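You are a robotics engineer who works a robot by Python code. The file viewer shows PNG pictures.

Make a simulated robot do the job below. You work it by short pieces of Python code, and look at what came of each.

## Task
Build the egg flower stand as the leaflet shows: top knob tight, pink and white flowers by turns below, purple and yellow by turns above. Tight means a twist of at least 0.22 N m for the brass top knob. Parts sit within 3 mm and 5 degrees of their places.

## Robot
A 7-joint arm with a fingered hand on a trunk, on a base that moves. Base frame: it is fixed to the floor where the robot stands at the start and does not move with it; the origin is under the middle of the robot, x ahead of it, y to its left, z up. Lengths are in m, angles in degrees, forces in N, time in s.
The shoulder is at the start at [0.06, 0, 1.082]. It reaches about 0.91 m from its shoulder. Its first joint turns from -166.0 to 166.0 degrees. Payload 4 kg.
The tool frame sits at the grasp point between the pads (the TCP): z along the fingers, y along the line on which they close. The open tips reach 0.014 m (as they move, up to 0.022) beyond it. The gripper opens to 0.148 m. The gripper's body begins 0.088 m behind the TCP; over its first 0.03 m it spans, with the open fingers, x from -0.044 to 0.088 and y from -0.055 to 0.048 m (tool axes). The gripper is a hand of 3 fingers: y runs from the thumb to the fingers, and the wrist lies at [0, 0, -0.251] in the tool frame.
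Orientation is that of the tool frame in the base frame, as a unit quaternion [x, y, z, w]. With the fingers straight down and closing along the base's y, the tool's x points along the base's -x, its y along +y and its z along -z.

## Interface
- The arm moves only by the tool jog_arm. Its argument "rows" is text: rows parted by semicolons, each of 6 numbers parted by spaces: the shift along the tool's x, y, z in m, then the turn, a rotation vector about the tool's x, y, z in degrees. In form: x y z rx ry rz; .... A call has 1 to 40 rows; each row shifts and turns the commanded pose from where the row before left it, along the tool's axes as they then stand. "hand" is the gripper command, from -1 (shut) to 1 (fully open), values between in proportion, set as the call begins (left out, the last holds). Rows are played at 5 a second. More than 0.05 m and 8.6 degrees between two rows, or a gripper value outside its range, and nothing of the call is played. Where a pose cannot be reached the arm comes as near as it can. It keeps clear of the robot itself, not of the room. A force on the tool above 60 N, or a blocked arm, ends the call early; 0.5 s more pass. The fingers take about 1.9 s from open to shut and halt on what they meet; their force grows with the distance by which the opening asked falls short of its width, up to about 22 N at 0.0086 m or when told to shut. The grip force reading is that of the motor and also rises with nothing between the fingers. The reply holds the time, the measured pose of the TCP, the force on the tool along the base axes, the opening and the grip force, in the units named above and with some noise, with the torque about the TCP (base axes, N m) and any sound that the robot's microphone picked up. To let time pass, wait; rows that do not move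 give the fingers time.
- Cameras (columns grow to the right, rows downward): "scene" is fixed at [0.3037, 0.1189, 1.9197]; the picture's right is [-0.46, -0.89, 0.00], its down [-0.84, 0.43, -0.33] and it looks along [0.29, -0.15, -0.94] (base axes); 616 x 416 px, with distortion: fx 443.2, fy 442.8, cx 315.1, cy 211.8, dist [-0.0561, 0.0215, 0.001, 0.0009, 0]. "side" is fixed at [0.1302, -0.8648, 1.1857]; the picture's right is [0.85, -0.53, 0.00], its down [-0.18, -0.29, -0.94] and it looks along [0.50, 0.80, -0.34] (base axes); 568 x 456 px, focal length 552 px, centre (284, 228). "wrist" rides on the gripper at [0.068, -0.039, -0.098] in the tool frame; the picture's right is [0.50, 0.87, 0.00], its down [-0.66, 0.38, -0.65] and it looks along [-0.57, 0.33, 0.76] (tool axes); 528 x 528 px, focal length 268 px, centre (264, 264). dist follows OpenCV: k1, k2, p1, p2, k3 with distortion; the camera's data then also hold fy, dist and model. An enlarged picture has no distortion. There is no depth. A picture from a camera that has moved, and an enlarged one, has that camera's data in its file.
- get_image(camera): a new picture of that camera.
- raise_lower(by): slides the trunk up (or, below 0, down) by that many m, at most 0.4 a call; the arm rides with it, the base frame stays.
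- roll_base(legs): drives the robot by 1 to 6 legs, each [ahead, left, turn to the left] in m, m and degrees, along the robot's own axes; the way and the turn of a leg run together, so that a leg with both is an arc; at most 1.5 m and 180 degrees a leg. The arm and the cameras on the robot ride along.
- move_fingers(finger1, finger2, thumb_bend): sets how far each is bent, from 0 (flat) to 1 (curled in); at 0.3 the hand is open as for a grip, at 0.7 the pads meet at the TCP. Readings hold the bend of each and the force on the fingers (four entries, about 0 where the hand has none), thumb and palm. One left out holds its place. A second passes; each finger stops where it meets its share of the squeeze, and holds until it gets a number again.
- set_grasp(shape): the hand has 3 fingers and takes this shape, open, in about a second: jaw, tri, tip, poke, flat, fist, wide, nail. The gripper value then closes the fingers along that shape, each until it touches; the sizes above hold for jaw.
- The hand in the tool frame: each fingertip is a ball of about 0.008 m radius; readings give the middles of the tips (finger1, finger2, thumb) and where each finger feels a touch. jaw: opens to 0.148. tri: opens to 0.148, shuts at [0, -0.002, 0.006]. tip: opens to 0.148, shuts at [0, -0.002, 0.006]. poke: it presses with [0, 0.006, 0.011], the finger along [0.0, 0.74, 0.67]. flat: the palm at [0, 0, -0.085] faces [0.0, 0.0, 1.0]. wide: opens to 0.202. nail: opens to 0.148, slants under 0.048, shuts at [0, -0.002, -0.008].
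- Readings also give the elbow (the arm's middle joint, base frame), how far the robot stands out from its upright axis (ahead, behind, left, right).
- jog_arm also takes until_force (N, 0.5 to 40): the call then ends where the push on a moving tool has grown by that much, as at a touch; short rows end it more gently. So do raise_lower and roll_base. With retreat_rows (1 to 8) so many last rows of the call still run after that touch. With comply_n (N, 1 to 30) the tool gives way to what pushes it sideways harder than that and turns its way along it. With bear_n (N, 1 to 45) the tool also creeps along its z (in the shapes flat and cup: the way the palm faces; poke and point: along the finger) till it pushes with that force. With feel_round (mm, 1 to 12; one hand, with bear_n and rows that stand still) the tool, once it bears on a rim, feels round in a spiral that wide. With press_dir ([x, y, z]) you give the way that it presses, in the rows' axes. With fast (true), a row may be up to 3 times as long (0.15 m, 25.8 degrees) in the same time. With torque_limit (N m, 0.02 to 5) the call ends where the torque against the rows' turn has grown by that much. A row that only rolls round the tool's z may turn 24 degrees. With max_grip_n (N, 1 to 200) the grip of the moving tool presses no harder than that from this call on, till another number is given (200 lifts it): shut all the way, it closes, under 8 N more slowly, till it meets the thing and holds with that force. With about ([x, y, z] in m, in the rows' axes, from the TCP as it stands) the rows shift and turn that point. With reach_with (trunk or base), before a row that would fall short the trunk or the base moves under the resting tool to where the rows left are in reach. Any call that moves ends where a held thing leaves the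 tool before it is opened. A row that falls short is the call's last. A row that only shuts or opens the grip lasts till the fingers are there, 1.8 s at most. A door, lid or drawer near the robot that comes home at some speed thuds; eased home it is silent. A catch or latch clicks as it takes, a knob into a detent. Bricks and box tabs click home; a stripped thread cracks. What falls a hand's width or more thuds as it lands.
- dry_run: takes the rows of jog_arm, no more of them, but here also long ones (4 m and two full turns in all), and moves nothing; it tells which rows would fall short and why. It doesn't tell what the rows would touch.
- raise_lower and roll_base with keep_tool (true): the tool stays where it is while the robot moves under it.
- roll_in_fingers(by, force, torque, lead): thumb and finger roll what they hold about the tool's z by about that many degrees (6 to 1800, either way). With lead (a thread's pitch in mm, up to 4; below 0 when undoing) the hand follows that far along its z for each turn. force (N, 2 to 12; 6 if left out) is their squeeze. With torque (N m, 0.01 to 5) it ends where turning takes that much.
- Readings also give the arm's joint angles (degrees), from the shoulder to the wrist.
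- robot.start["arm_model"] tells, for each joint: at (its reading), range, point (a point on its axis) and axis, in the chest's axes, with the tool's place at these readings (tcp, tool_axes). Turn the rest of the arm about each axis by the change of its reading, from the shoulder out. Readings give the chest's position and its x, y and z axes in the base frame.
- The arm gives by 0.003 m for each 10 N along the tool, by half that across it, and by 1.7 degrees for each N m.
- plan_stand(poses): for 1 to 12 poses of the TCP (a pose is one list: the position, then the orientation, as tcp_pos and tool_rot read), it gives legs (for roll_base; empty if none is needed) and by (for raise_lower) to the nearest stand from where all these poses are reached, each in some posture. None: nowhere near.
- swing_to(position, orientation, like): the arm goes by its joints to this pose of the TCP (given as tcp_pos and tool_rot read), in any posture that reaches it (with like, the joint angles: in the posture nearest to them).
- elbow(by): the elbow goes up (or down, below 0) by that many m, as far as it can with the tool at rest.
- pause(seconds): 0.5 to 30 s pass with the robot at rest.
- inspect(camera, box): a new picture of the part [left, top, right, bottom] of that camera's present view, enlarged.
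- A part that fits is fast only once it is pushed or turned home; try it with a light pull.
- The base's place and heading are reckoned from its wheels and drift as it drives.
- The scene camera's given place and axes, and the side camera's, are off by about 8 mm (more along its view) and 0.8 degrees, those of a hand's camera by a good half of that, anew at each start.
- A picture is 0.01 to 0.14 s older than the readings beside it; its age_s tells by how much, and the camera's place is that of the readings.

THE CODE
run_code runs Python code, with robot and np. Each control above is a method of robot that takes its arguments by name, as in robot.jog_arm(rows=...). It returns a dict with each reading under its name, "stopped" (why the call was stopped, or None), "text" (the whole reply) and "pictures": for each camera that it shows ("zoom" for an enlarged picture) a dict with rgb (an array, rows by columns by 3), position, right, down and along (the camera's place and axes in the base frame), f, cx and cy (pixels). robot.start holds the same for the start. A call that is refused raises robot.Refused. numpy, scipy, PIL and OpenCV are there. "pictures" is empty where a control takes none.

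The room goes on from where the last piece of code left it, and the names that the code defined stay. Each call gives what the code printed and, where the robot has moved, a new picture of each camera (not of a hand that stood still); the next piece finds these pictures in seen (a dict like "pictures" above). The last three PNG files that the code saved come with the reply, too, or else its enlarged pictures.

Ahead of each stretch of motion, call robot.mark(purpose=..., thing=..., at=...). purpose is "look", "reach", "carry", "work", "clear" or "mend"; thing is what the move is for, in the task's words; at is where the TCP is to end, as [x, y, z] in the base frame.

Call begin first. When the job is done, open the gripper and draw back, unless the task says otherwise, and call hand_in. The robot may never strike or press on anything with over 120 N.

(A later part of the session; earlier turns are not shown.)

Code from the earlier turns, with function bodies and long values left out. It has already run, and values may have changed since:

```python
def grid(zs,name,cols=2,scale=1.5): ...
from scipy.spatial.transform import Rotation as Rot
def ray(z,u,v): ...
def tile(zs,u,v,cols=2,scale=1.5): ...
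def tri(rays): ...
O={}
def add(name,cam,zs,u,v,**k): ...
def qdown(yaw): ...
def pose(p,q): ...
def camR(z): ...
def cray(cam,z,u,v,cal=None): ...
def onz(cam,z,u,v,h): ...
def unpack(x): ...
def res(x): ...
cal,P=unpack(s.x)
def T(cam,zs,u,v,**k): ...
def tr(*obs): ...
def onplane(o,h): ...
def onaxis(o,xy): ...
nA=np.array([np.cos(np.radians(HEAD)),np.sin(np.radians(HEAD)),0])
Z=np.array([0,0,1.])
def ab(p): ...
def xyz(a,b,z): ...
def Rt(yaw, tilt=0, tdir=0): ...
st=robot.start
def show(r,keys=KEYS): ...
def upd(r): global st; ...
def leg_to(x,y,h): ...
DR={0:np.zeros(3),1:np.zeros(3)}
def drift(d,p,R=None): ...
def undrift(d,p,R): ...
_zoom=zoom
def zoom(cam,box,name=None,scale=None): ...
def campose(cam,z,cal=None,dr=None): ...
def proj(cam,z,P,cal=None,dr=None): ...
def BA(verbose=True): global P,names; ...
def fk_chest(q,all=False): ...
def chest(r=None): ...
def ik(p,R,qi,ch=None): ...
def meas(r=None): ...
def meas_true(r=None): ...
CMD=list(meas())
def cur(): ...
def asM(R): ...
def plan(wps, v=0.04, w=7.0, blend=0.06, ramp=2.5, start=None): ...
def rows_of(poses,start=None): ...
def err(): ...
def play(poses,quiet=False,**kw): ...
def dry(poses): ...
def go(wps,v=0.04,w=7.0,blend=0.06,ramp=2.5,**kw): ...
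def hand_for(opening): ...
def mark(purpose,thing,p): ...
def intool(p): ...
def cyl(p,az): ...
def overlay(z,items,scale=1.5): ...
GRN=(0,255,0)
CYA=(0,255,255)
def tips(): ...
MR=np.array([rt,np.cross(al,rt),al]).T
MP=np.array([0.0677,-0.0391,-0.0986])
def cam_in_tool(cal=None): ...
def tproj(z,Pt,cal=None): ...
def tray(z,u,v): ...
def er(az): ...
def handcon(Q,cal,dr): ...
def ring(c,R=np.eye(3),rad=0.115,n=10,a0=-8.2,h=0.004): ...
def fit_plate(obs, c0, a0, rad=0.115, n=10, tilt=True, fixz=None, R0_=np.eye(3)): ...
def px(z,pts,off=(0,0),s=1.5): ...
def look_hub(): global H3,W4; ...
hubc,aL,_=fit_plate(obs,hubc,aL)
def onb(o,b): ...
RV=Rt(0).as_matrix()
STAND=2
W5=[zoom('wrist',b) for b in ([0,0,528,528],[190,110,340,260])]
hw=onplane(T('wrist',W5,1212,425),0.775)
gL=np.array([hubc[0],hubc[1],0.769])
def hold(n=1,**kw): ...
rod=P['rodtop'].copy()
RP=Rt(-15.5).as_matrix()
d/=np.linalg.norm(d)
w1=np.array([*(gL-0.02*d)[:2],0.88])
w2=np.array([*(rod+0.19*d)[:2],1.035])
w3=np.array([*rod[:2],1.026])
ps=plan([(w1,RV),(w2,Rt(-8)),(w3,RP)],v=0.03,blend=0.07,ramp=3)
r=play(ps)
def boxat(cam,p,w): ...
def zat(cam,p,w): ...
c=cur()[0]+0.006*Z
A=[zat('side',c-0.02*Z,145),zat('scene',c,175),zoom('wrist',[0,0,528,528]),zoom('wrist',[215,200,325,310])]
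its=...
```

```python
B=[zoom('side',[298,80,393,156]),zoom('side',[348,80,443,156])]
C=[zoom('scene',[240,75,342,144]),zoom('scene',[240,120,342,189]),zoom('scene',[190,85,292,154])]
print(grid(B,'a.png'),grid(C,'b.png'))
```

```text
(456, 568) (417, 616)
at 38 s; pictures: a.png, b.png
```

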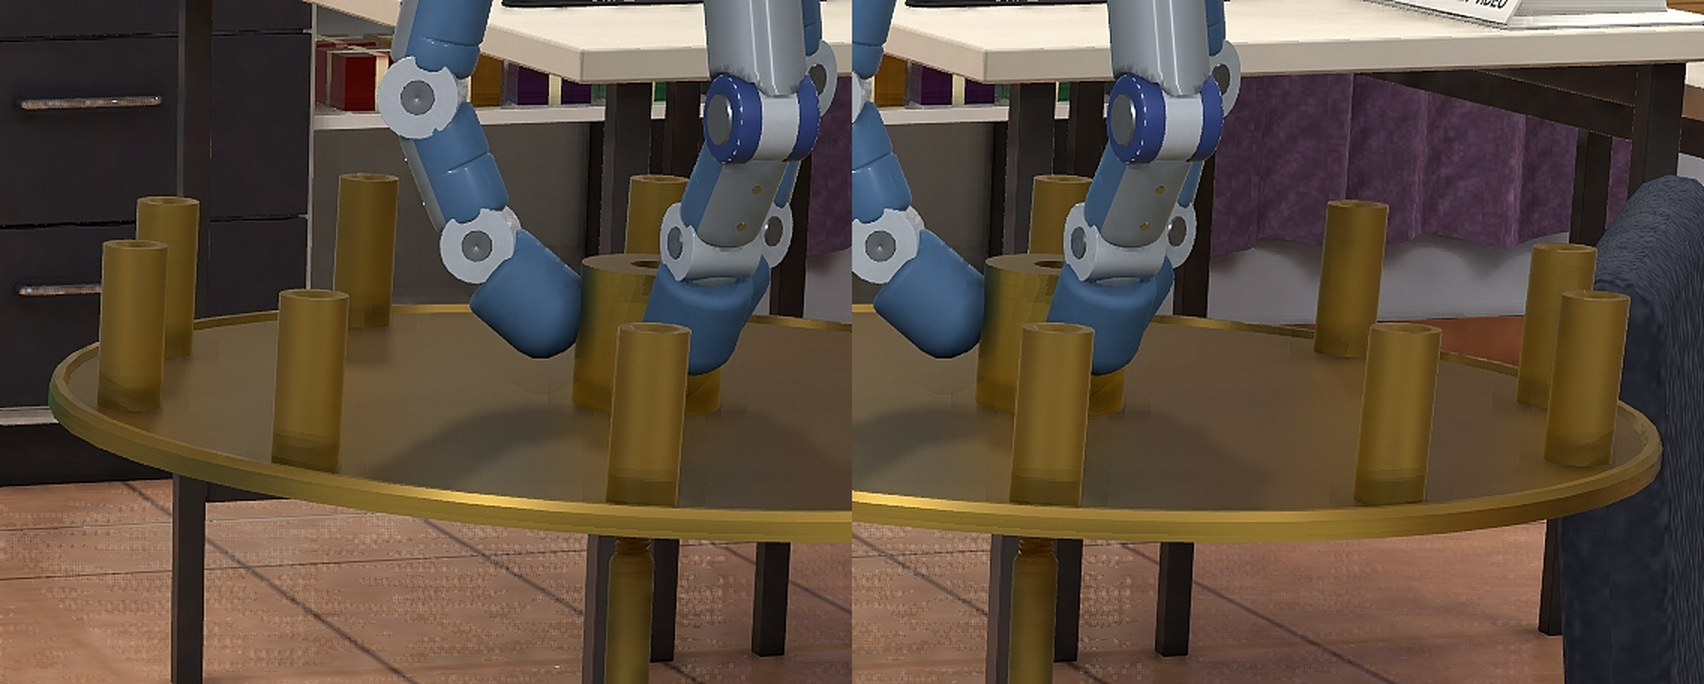

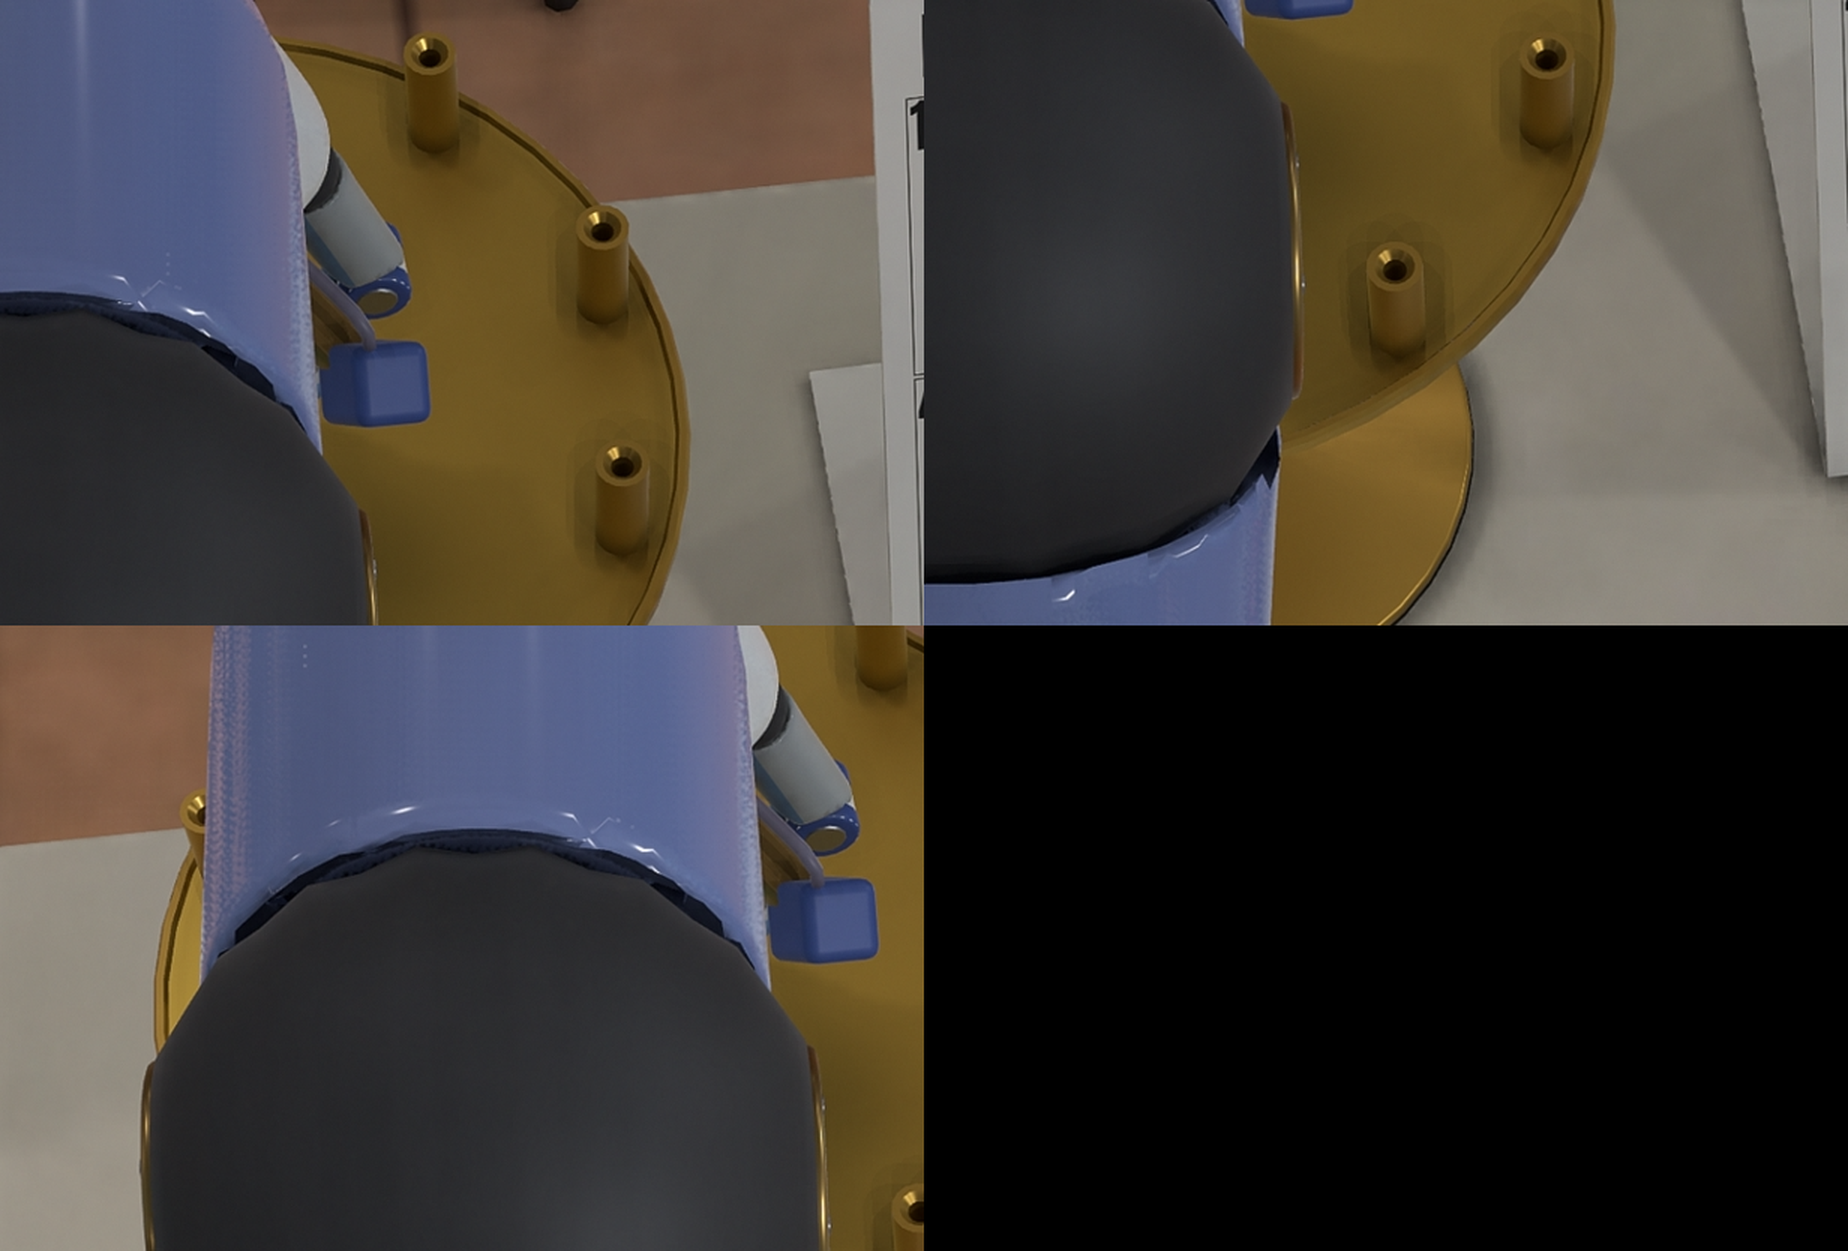

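```python
def TT(zs,pts,**k): return [tile(zs,u,v,**k) for u,v in pts]
obs=TT(B,[(135,244),(168,201),(368,177),(659,179),(314,294),(654,328),(1358,204),(1564,247),(1595,295),(1406,328)])+TT(C,[(429,53),(602,227),(622,464),(1394,266),(203,811)])
c1,a1,R1=fit_plate(obs,c,-22.6)
bot=c1-0.035*R1[:,2]; print('hole bottom - rod top (mm)',(bot-rod)*1000,'hub top - tcp',(c1-cur()[0])*1000)
print('rod check',onaxis(T('side',B,631,570),rod),onaxis(T('side',B,627,670),rod))
# rod from the two fixed cameras alone
print(tri([cray(*o) for o in O['rodtop'][:2]]),tri([cray(*o) for o in O['rodsh'][:2]]),rod)
```

```text
centre [ 0.8474 -0.0282  1.0318] angle -22.79 tilt xy [1.56 1.43] res [ 1.9  0.1  1.2 -0.2  1.2  0.1  0.5 -0.4  1.3 -0.2  1.  -0.4 -0.6 -0.2 -0.2 -0.2 -0.2 -0.3 -0.2 -0.5 -0.6  3.1 -1.   2.9 -0.6  1.2  0.7  1.6  3.6
  1.7] [6, 5, 4, 3, 7, 8, 2, 1, 10, 9, 10, 9, 8, 7, 3]
hole bottom - rod top (mm) [ 0.5736 -1.4493 16.1399] hub top - tcp [ 1.4479 -2.4033  5.8456]
rod check (np.float64(0.9648967328815479), np.float64(2.4933819474451093e-05)) (np.float64(0.9424344427543008), np.float64(7.777706765030101e-05))
(array([ 0.8463, -0.0257,  0.9807]), [np.float64(0.0003911938339840709), np.float64(0.00039119383398395673)]) (array([ 0.8457, -0.026 ,  0.8156]), [np.float64(0.00014733172346261436), np.float64(0.00014733172346248206)]) [ 0.8459 -0.0258  0.9807]
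at 38 s; pictures: none, as the robot has not moved
```

```python
p,R=cur()
bot_t=R.T@(bot-p); Rn=R1.T@R
def tcp_for(pt_t,target,Rn): return np.asarray(target)-Rn@pt_t
rodxy=np.array([0.8461,-0.0258])
ps=plan([(tcp_for(bot_t,[*rodxy,0.988],Rn),Rn),(tcp_for(bot_t,[*rodxy,0.940],Rn),Rn)],v=0.005,w=1.5,blend=0.004,ramp=1)
r=play(ps,until_force=4)
A=[zoom('side',[320,90,415,166]),zoom('wrist',[215,200,325,310])]
grid(A,'a.png')
```

```text
stopped: None | time: 41.5 | tcp_pos: [0.8459, -0.0209, 0.9685] | tool_rot: [0.134, 0.991, -0.01, 0.012] | ft_force: [1.0, 0.8, -6.8] | wrist_torque: [0.01, 0.0, 0.01] | opening: 0.026 | finger_force: 22.0 | bend: [0.65, 0.64, 0.62] | finger forces: [16.0, 18.6, 0.0, 0.0, 23.7, 0.1] | joint angles: [10.7, 32.7, 10.2, 101.4, -8.8, 45.0, -91.1]
   track err mm/deg [ 1.62 -0.11 -0.56] [0.24 0.22 0.2 ]
at 42 s; pictures: scene, wrist, side, a.png
```

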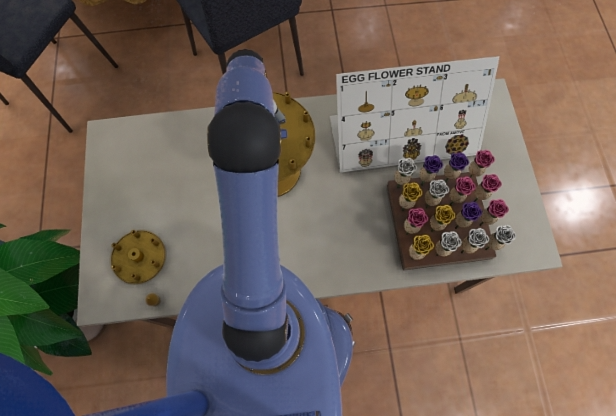

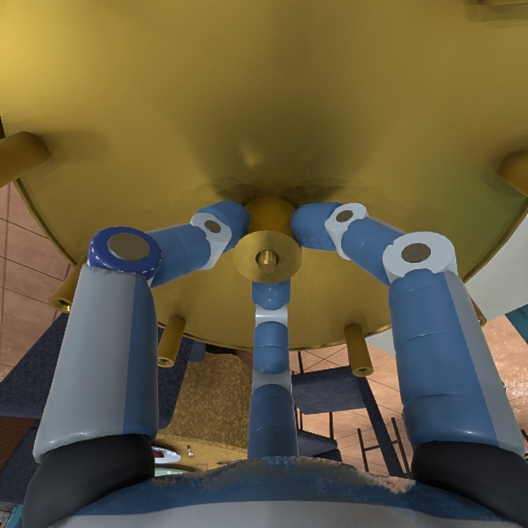

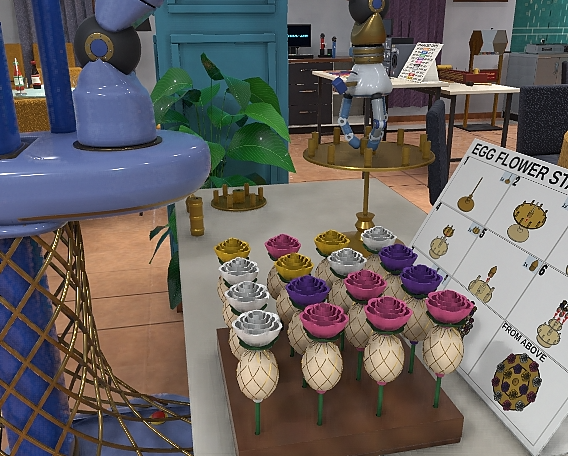

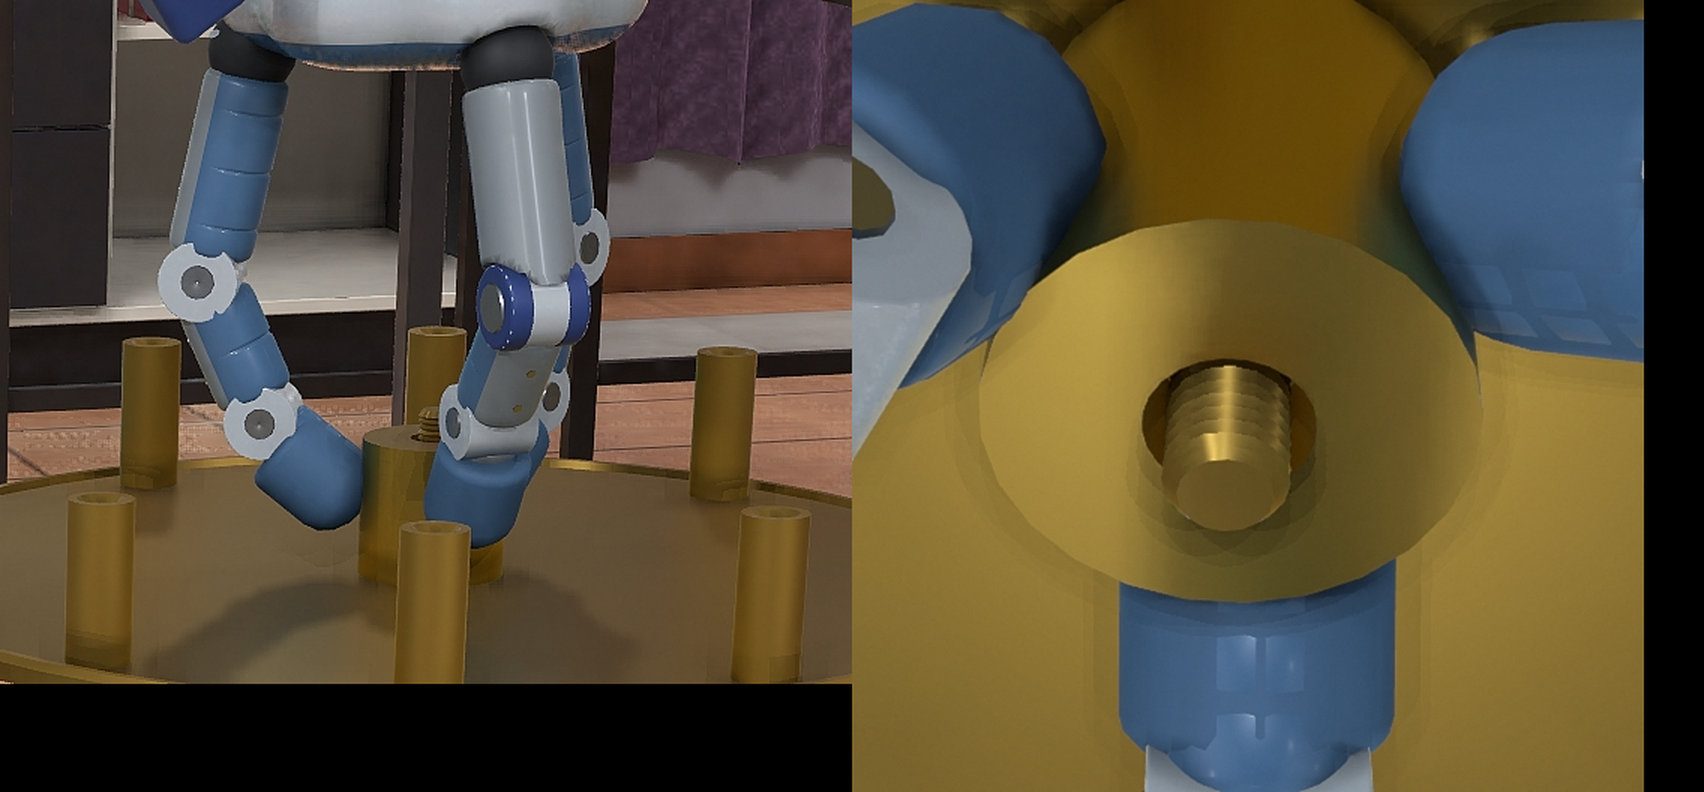

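```python
p,R=cur()
r=go([(np.array([p[0],p[1],0.899]),R)],v=0.008,ramp=1.5,until_force=4)
A=[zoom('side',[315,120,425,208]),zoom('wrist',[165,200,375,410])]
grid(A,'a.png')
```

```text
stopped: None | time: 44.9 | tcp_pos: [0.8452, -0.0216, 0.8983] | tool_rot: [0.133, 0.991, -0.01, 0.013] | ft_force: [-0.5, -0.2, -7.2] | wrist_torque: [0.02, 0.02, 0.0] | opening: 0.0259 | finger_force: 21.9 | bend: [0.65, 0.64, 0.62] | finger forces: [15.3, 19.1, 0.0, 0.0, 24.7, 0.0] | joint angles: [9.7, 40.4, 8.8, 102.7, -10.9, 36.0, -89.4]
   track err mm/deg [ 0.92 -0.81 -0.7 ] [0.22 0.11 0.31]
at 45 s; pictures: scene, wrist, side, a.png
```

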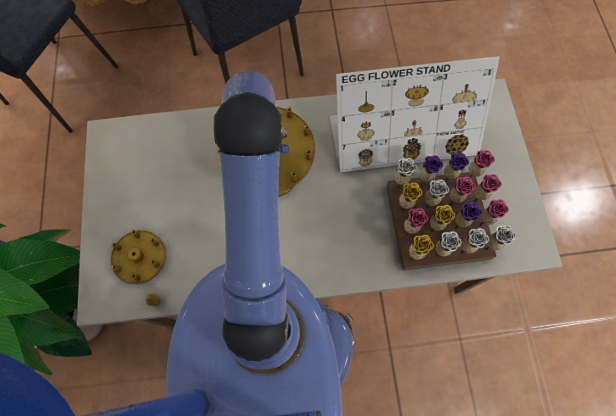

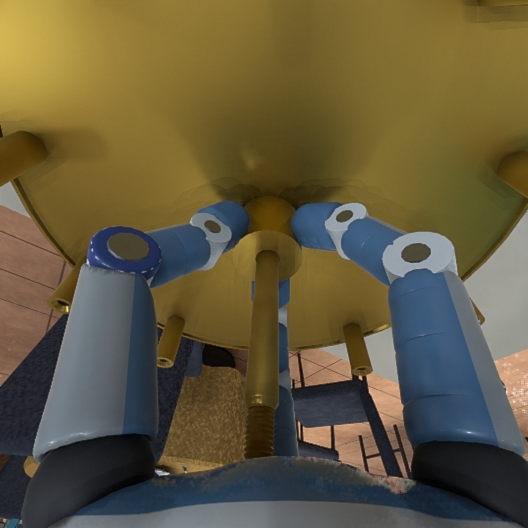

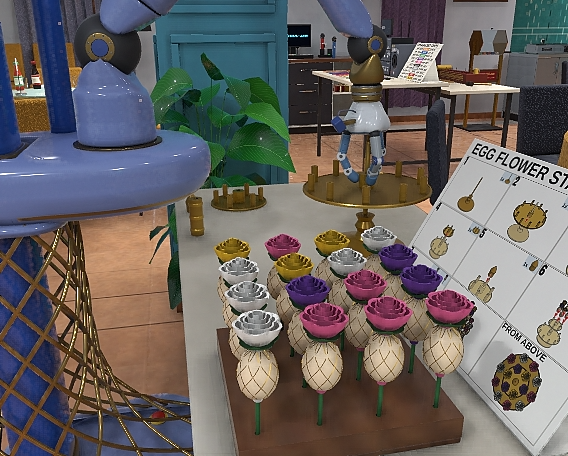

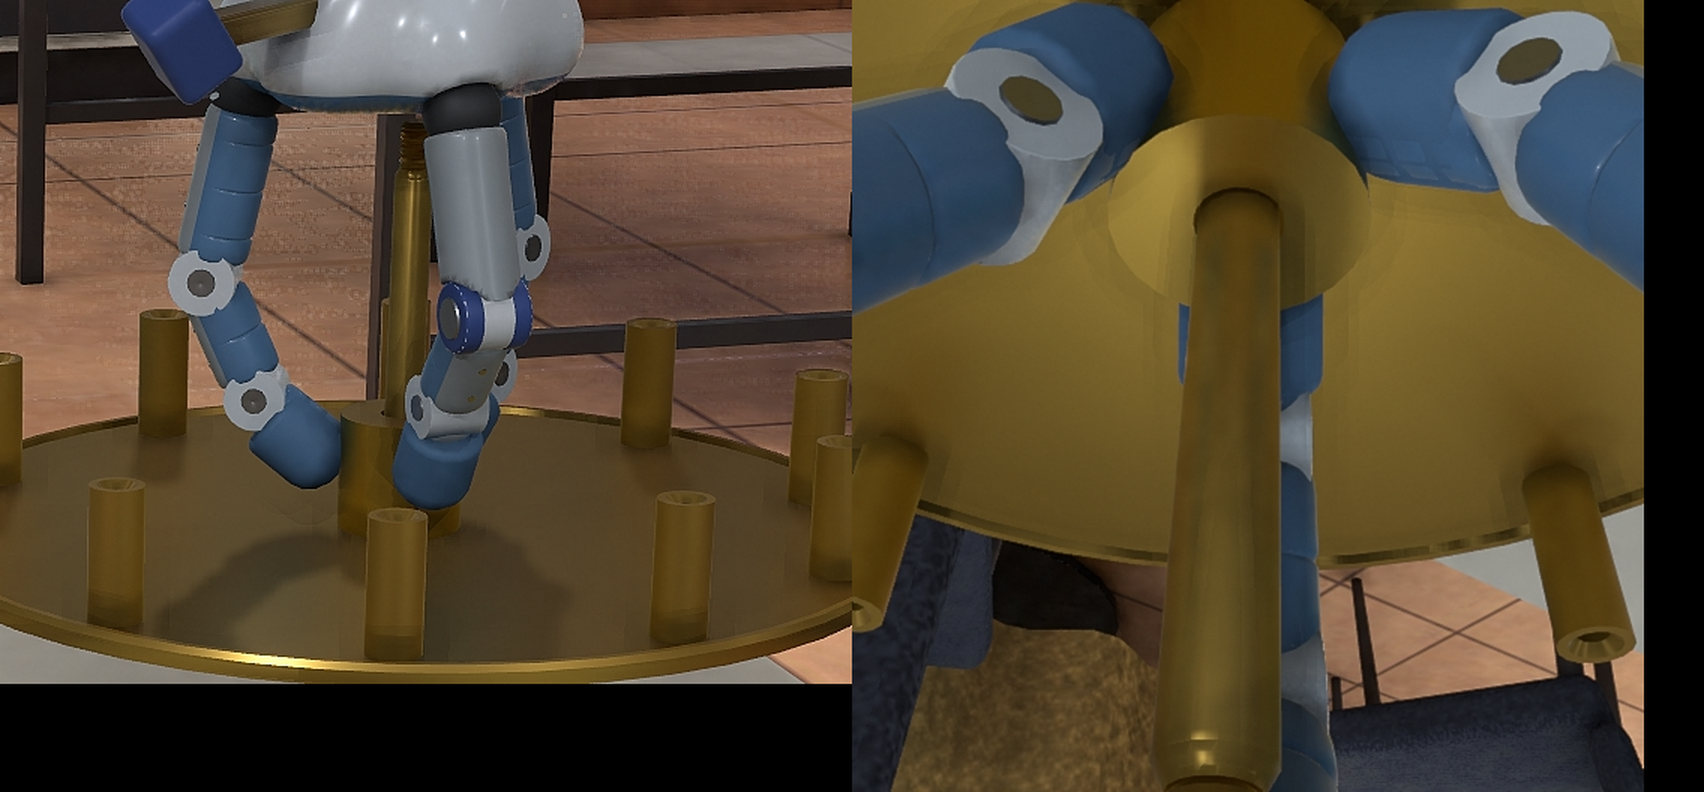

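```python
p,R=cur()
r=go([(p-0.003*Z,R)],v=0.003,ramp=1,until_force=3)
mark('clear','large plate',[p[0],p[1],1.02])
r=hold(1,hand=hand_for(0.045)); print(r['text'])
A=[zoom('side',[295,150,440,266]),zoom('wrist',[0,0,528,528])]
grid(A,'a.png')
```

```text
stopped: None | time: 45.8 | tcp_pos: [0.8455, -0.021, 0.8955] | tool_rot: [0.133, 0.991, -0.01, 0.013] | ft_force: [0.1, 0.2, -7.1] | wrist_torque: [0.02, 0.03, 0.0] | opening: 0.0257 | finger_force: 22.0 | bend: [0.65, 0.64, 0.62] | finger forces: [14.2, 19.1, 0.0, 0.0, 24.8, 0.0] | joint angles: [9.6, 40.8, 8.7, 102.7, -11.0, 35.6, -89.3]
   track err mm/deg [ 1.22 -0.21 -0.5 ] [0.22 0.11 0.31]
stopped: None | time: 47.0 | tcp_pos: [0.8453, -0.0216, 0.8966] | tool_rot: [0.133, 0.991, -0.01, 0.013] | ft_force: [1.2, -0.1, 0.0] | wrist_torque: [0.01, 0.0, 0.0] | opening: 0.0445 | finger_force: 0.2 | bend: [0.58, 0.58, 0.58] | finger forces: [0.0, 0.1, 0.0, 0.0, 0.1, 0.0] | joint angles: [9.5, 40.8, 8.7, 102.6, -11.0, 35.7, -89.3]
   track err mm/deg [ 1.02 -0.81  0.6 ] [0.22 0.11 0.31]
time: 47.0
tcp_pos: [0.8453, -0.0216, 0.8966]
tool_rot: [0.133, 0.991, -0.01, 0.013]
ft_force: [1.2, -0.1, 0.0]
mean force: [0.24, 0.38, -2.91]
wrist_torque: [0.01, 0.0, 0.0]
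opening: 0.0445
finger_force: 0.2
shape: jaw
bend: [0.58, 0.58, 0.58]
finger forces: [0.0, 0.1, 0.0, 0.0, 0.1, 0.0]
fingertips: [[0.0258, 0.0149, 0.0058], [-0.0258, 0.0147, 0.0056], [0.0001, -0.0302, 0.006]]
joint angles: [9.5, 40.8, 8.7, 102.6, -11.0, 35.7, -89.3]
elbow: [0.6269, 0.0536, 1.3826]
joints allow a turn about the tool's z of: [320.0, -120.0]
trunk travel left (down, up): [-0.587, 0.003]
robot x, y, heading: [0.3534, 0.1935, -20.3]
stands out: [0.598, 0.353, 0.313, 0.317]
chest position: [0.3529, 0.1913, 1.1506]
chest axes: [[0.937, -0.3495, -0.0001], [0.3495, 0.937, -0.0001], [0.0001, 0.0, 1.0]]
at 47 s; pictures: scene, wrist, side, a.png
```

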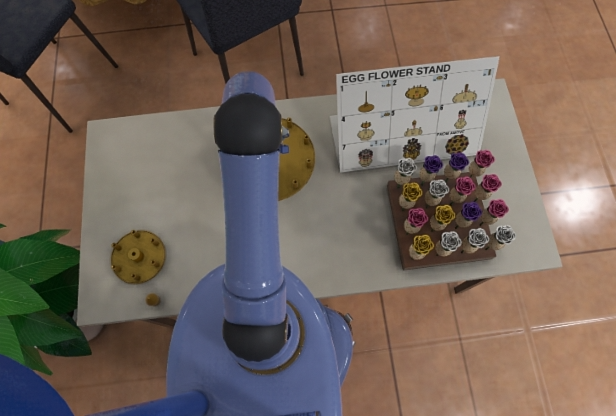

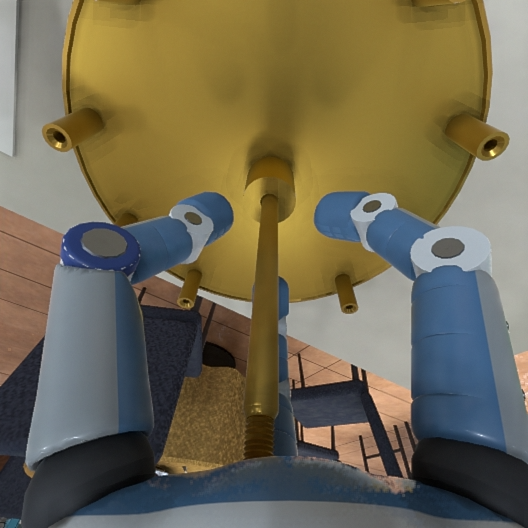

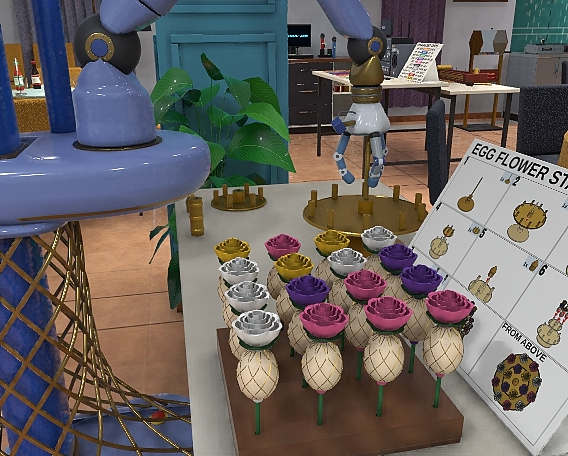

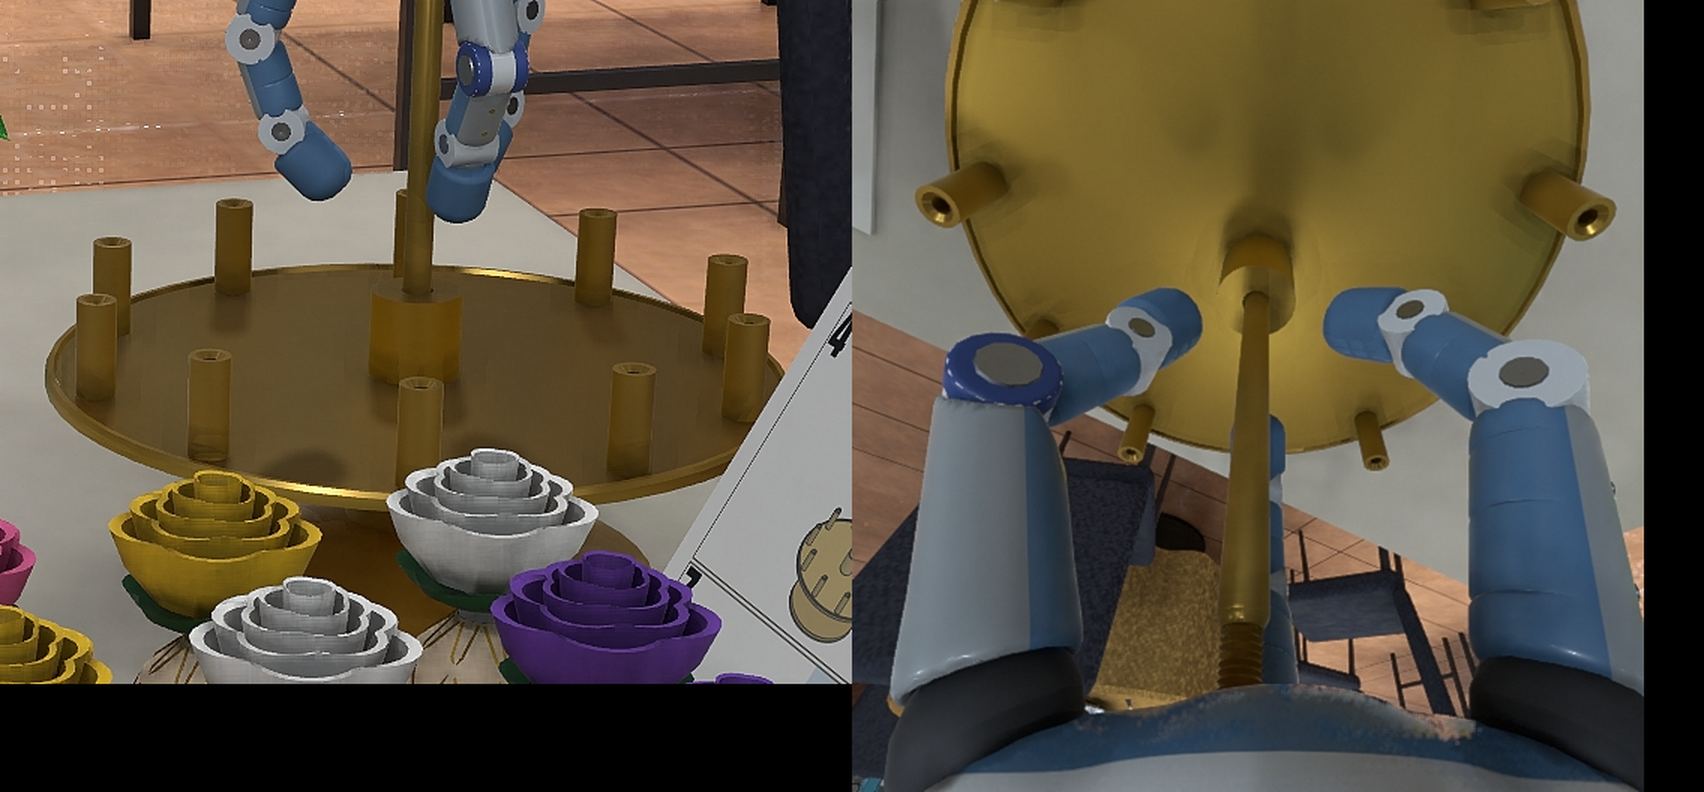

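```python
obs=px(A[0],[(96,299),(112,241),(234,203),(597,213),(727,260),(747,319),(633,369),(421,382),(210,355)])
Cc=[zoom('scene',[240,110,342,179])]; E=[zoom('side',[0,200,250,400])]
grid(Cc+E,'a.png')
cL,aLs,R_=fit_plate(obs,np.array([*rodxy,0.8505]),-22.8)
rb=drift(DR[STAND],st['chest position']); print('robot',ab(rb))
RS=Rt(-96).as_matrix()
stand3=np.array([0.32,0.145]); dlt=xyz(*(stand3-ab(rb)),0); print(dlt)
p,R=cur()
pre=np.array([*P['spacer'][:2],0.90])-dlt
ps=plan([(np.array([p[0],p[1],1.05]),R),(np.array([*(pre+0.10*nA)[:2],1.04]),Rt(-80)),(pre,RS)],blend=[0.04,0.10])
dry(ps)
```

```text
centre [ 0.8453 -0.0261  0.8496] angle -21.47 tilt xy [0.13 0.16] res [ 0.1 -0.2  0.1  0.4 -0.  -0.  -0.   0.  -0.3 -0.2  0.4  0.2  0.1 -0.3 -0.2  0.7 -0.1 -0.4] [6, 5, 4, 2, 1, 10, 9, 8, 7]
robot [0.266  0.2985]
[-0.0026 -0.1627  0.    ]
22 rows: every row is in reach
fingertips at the last pose, as now bent (base frame): [[0.605, 0.437, 0.894], [0.6, 0.386, 0.894], [0.558, 0.416, 0.894]]
at 47 s; pictures: scene, wrist, side, a.png
```

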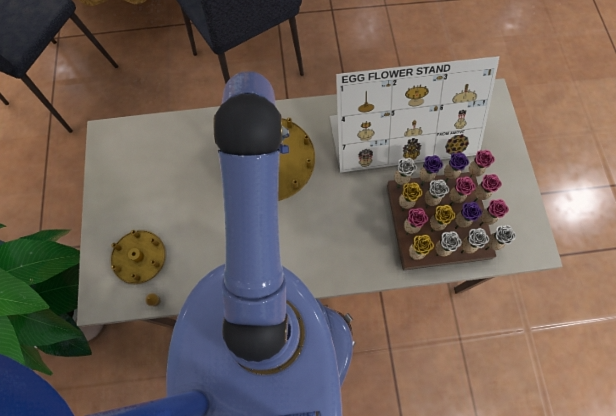

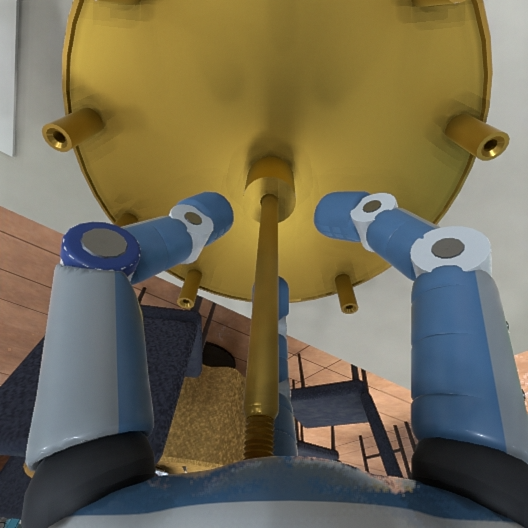

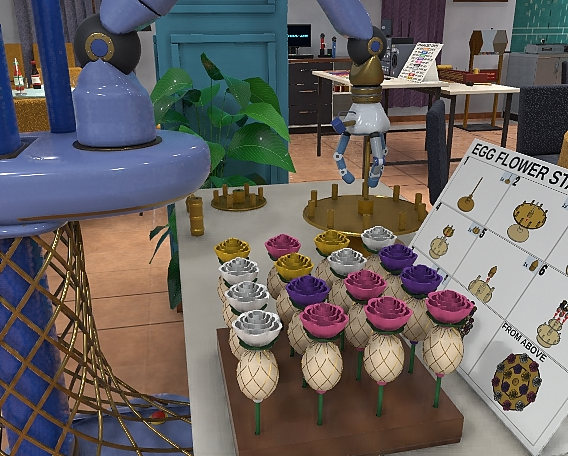

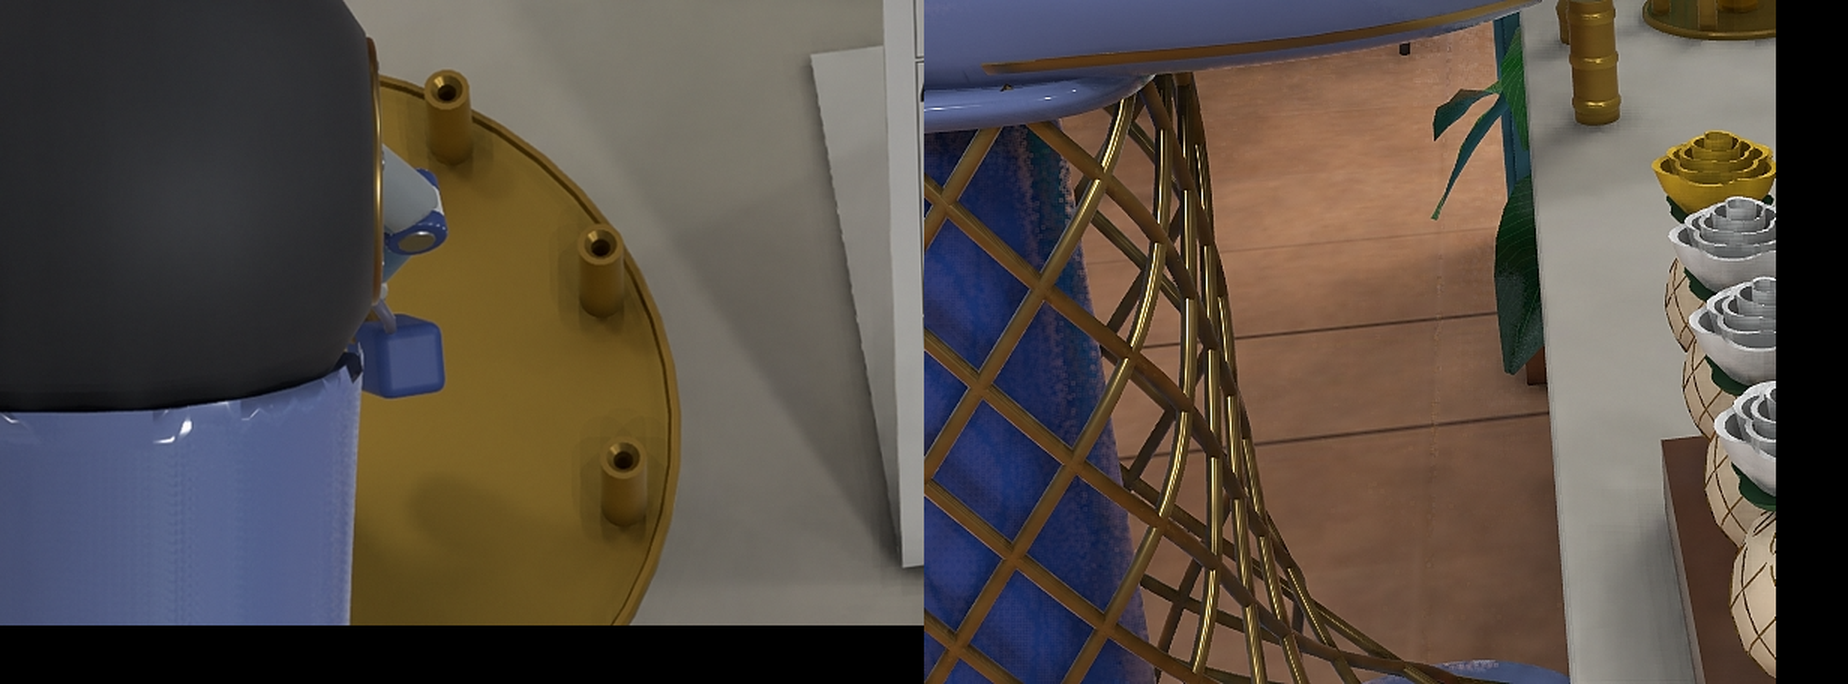

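```python
mark('reach','spacer',[*P['spacer'][:2],0.82])
r=play(ps)
h=st['robot x, y, heading'][2]; v=Rot.from_euler('z',-20.45,degrees=True).inv().apply(dlt); print(v)
r=upd(robot.roll_base(legs=[[round(float(v[0]),4),round(float(v[1]),4),0]])); print(r['text'])
DR[3]=DR[2].copy(); STAND=3
CMD[0],CMD[1]=meas()
W6=[zoom('wrist',b) for b in ([0,0,528,528],[190,110,340,260])]
its=[('circ',P['spacer'],0.0148,GRN),('circ',P['spacer'],0.0055,GRN)]+[('circ',p,0.0065,GRN) for p in ring(cL,a0=aLs)]+[('line',[rod,rod-0.13*Z],CYA)]
grid([overlay(z,its) for z in W6],'a.png',scale=1)
```

```text
stopped: None | time: 51.8 | tcp_pos: [0.5859, 0.413, 0.9005] | tool_rot: [0.742, 0.67, 0.001, 0.0] | ft_force: [0.1, -0.3, -0.1] | wrist_torque: [0.0, -0.01, 0.04] | opening: 0.0449 | finger_force: 0.0 | bend: [0.58, 0.58, 0.58] | finger forces: [0.0, 0.0, 0.1, 0.0, 0.0, 0.0] | joint angles: [-59.8, 23.8, 15.6, 138.8, -19.5, 19.2, 78.0]
   track err mm/deg [-1.99 -1.69  0.5 ] [ 0.08 -0.09  0.26]
[ 0.0544 -0.1534  0.    ]
time: 53.3
tcp_pos: [0.5829, 0.2492, 0.898]
tool_rot: [0.742, 0.67, 0.001, 0.0]
ft_force: [0.6, 0.8, 0.3]
wrist_torque: [-0.06, -0.01, 0.0]
opening: 0.0449
finger_force: 0.0
shape: jaw
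bend: [0.58, 0.58, 0.58]
finger forces: [0.0, 0.0, 0.0, 0.1, 0.0, 0.0]
fingertips: [[0.0258, 0.0149, 0.0058], [-0.0258, 0.0147, 0.0056], [0.0001, -0.0302, 0.006]]
joint angles: [-59.6, 23.7, 15.7, 138.9, -19.5, 19.1, 77.8]
elbow: [0.5276, 0.1188, 1.4472]
trunk travel left (down, up): [-0.586, 0.004]
robot x, y, heading: [0.3477, 0.0264, -20.3]
stands out: [0.261, 0.33, 0.372, 0.306]
chest position: [0.3473, 0.0282, 1.151]
chest axes: [[0.9366, -0.3504, 0.0004], [0.3504, 0.9366, -0.0013], [0.0001, 0.0013, 1.0]]
at 53 s; pictures: scene, wrist, side, a.png
```

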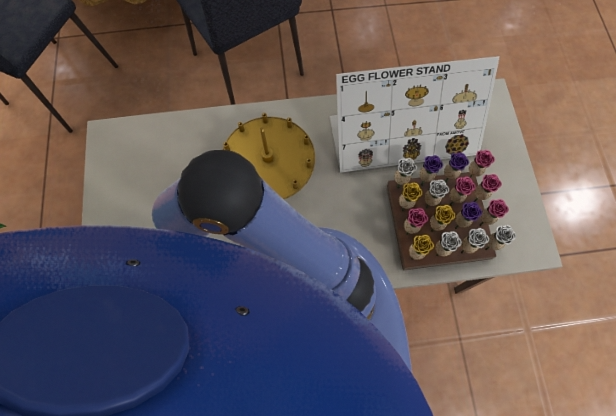

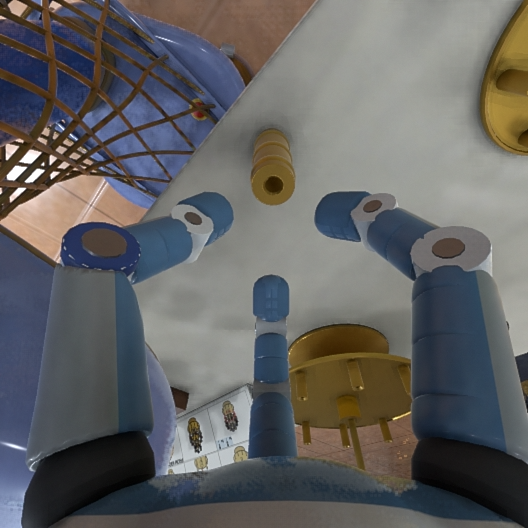

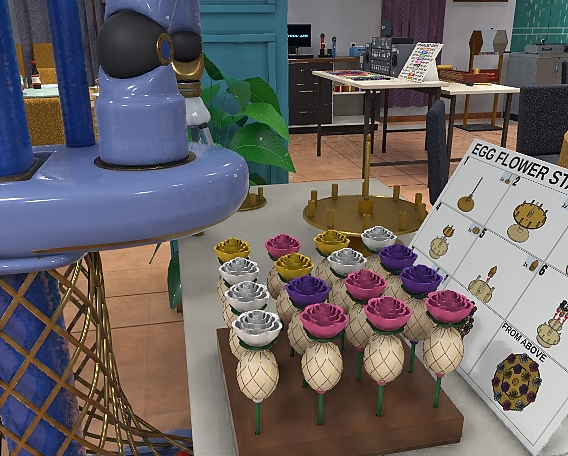

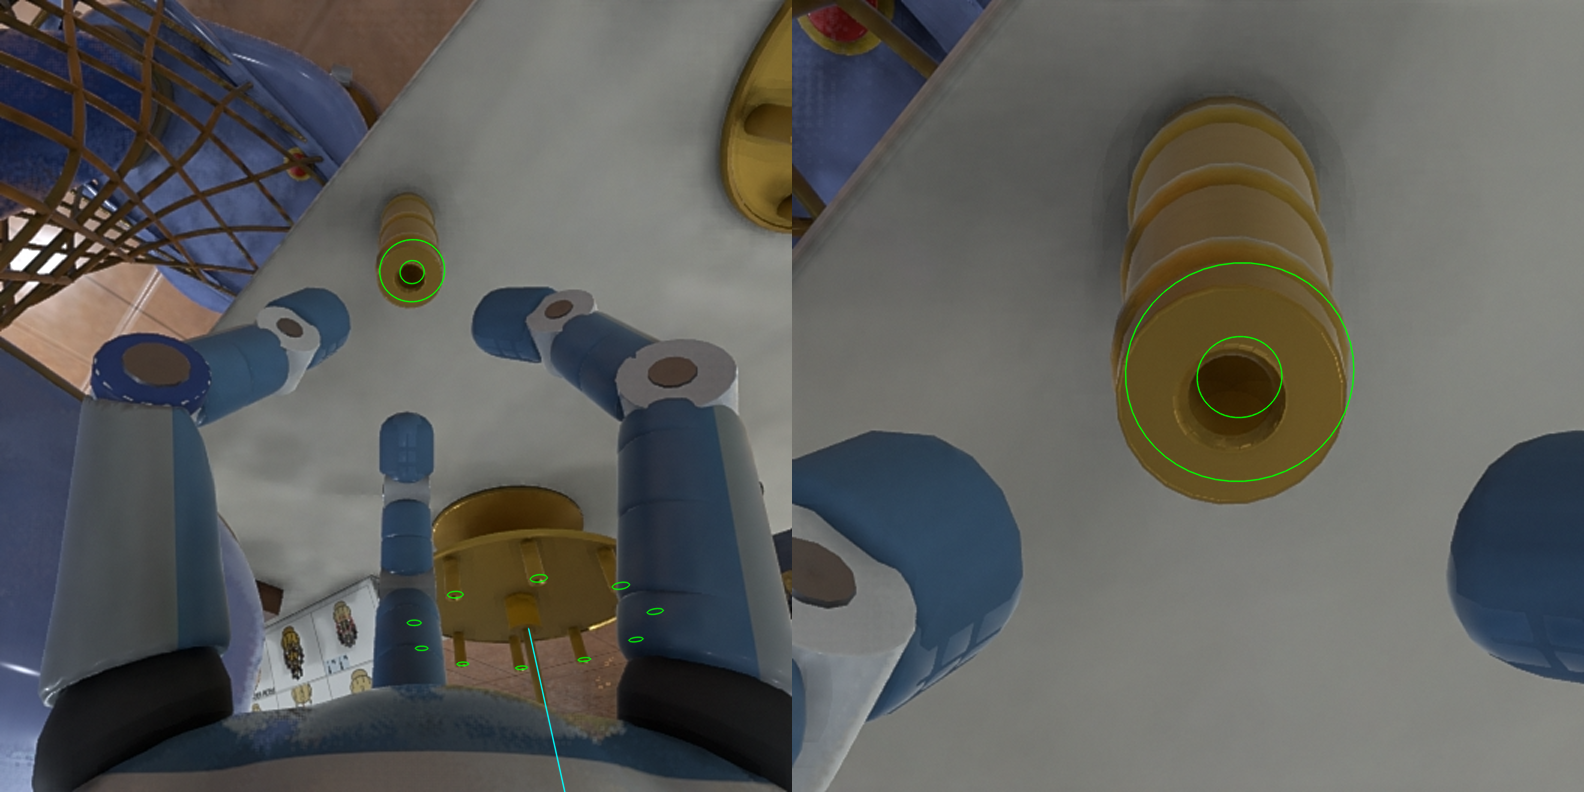

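```python
NF=[0]
def cam_tcp(r):
    z=r.get('pictures',{}).get('wrist')
    if z is None: z=robot.get_image(camera='wrist')['pictures']['wrist']
    R=camR(z)@MR.T; return np.array(z['position'])-R@MP,R
def filt(r,reset=False):
    p1,R1=meas(r); p2,R2=cam_tcp(r)
    p=(p1+p2)/2; R=Rot.from_matrix([R1,R2]).mean().as_matrix()
    if reset: NF[0]=0
    NF[0]+=1; K=max(1/NF[0],0.35)
    e=(p-CMD[0])*1000; w=Rot.from_matrix(R@CMD[1].T).as_rotvec()
    CMD[0]=CMD[0]+K*(p-CMD[0]); CMD[1]=Rot.from_rotvec(K*w).as_matrix()@CMD[1]
    return e,np.degrees(w)
def play(poses,quiet=False,**kw):
    for i in range(0,len(poses),40):
        ch=poses[i:i+40]
        r=upd(robot.jog_arm(rows=rows_of(ch),**kw))
        CMD[0],CMD[1]=ch[-1]
        e=filt(r,reset=bool(r['stopped'] or 'bear_n' in kw or 'comply_n' in kw))
        if r['stopped']: break
    if not quiet: show(r); print('   track err mm/deg',*[np.round(x,2) for x in e], {k:v for k,v in r.items() if k not in robot.start and k not in ('touch','pictures')})
    return r
def setpose(z):
    R=CMD[1]@MR; z['position']=CMD[0]+CMD[1]@MP; z['right'],z['down'],z['along']=R.T; z['_R']=R
def zoom(cam,box,name=None,scale=None):
    z=_zoom(cam,box,name,scale); z['stand']=STAND; z['cam']=cam; z['tool']=(CMD[0].copy(),CMD[1].copy())
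    if cam=='wrist': setpose(z)
    return z
print(filt(st,reset=True))
W6=[zoom('wrist',b) for b in ([190,110,340,260],[280,340,420,480])]
grid(W6,'a.png')
q=onplane(T('wrist',W6,439,396),0.8258); print(q,P['spacer'],(q-cur()[0])*1000)
```

```text
(array([0.1092, 0.1153, 1.1772]), array([-0.0138,  0.0284,  0.0648]))
[0.5849 0.2462 0.8258] [0.585  0.2488 0.8264] [  1.8317   0.1326 -73.3772]
at 53 s; pictures: a.png
```

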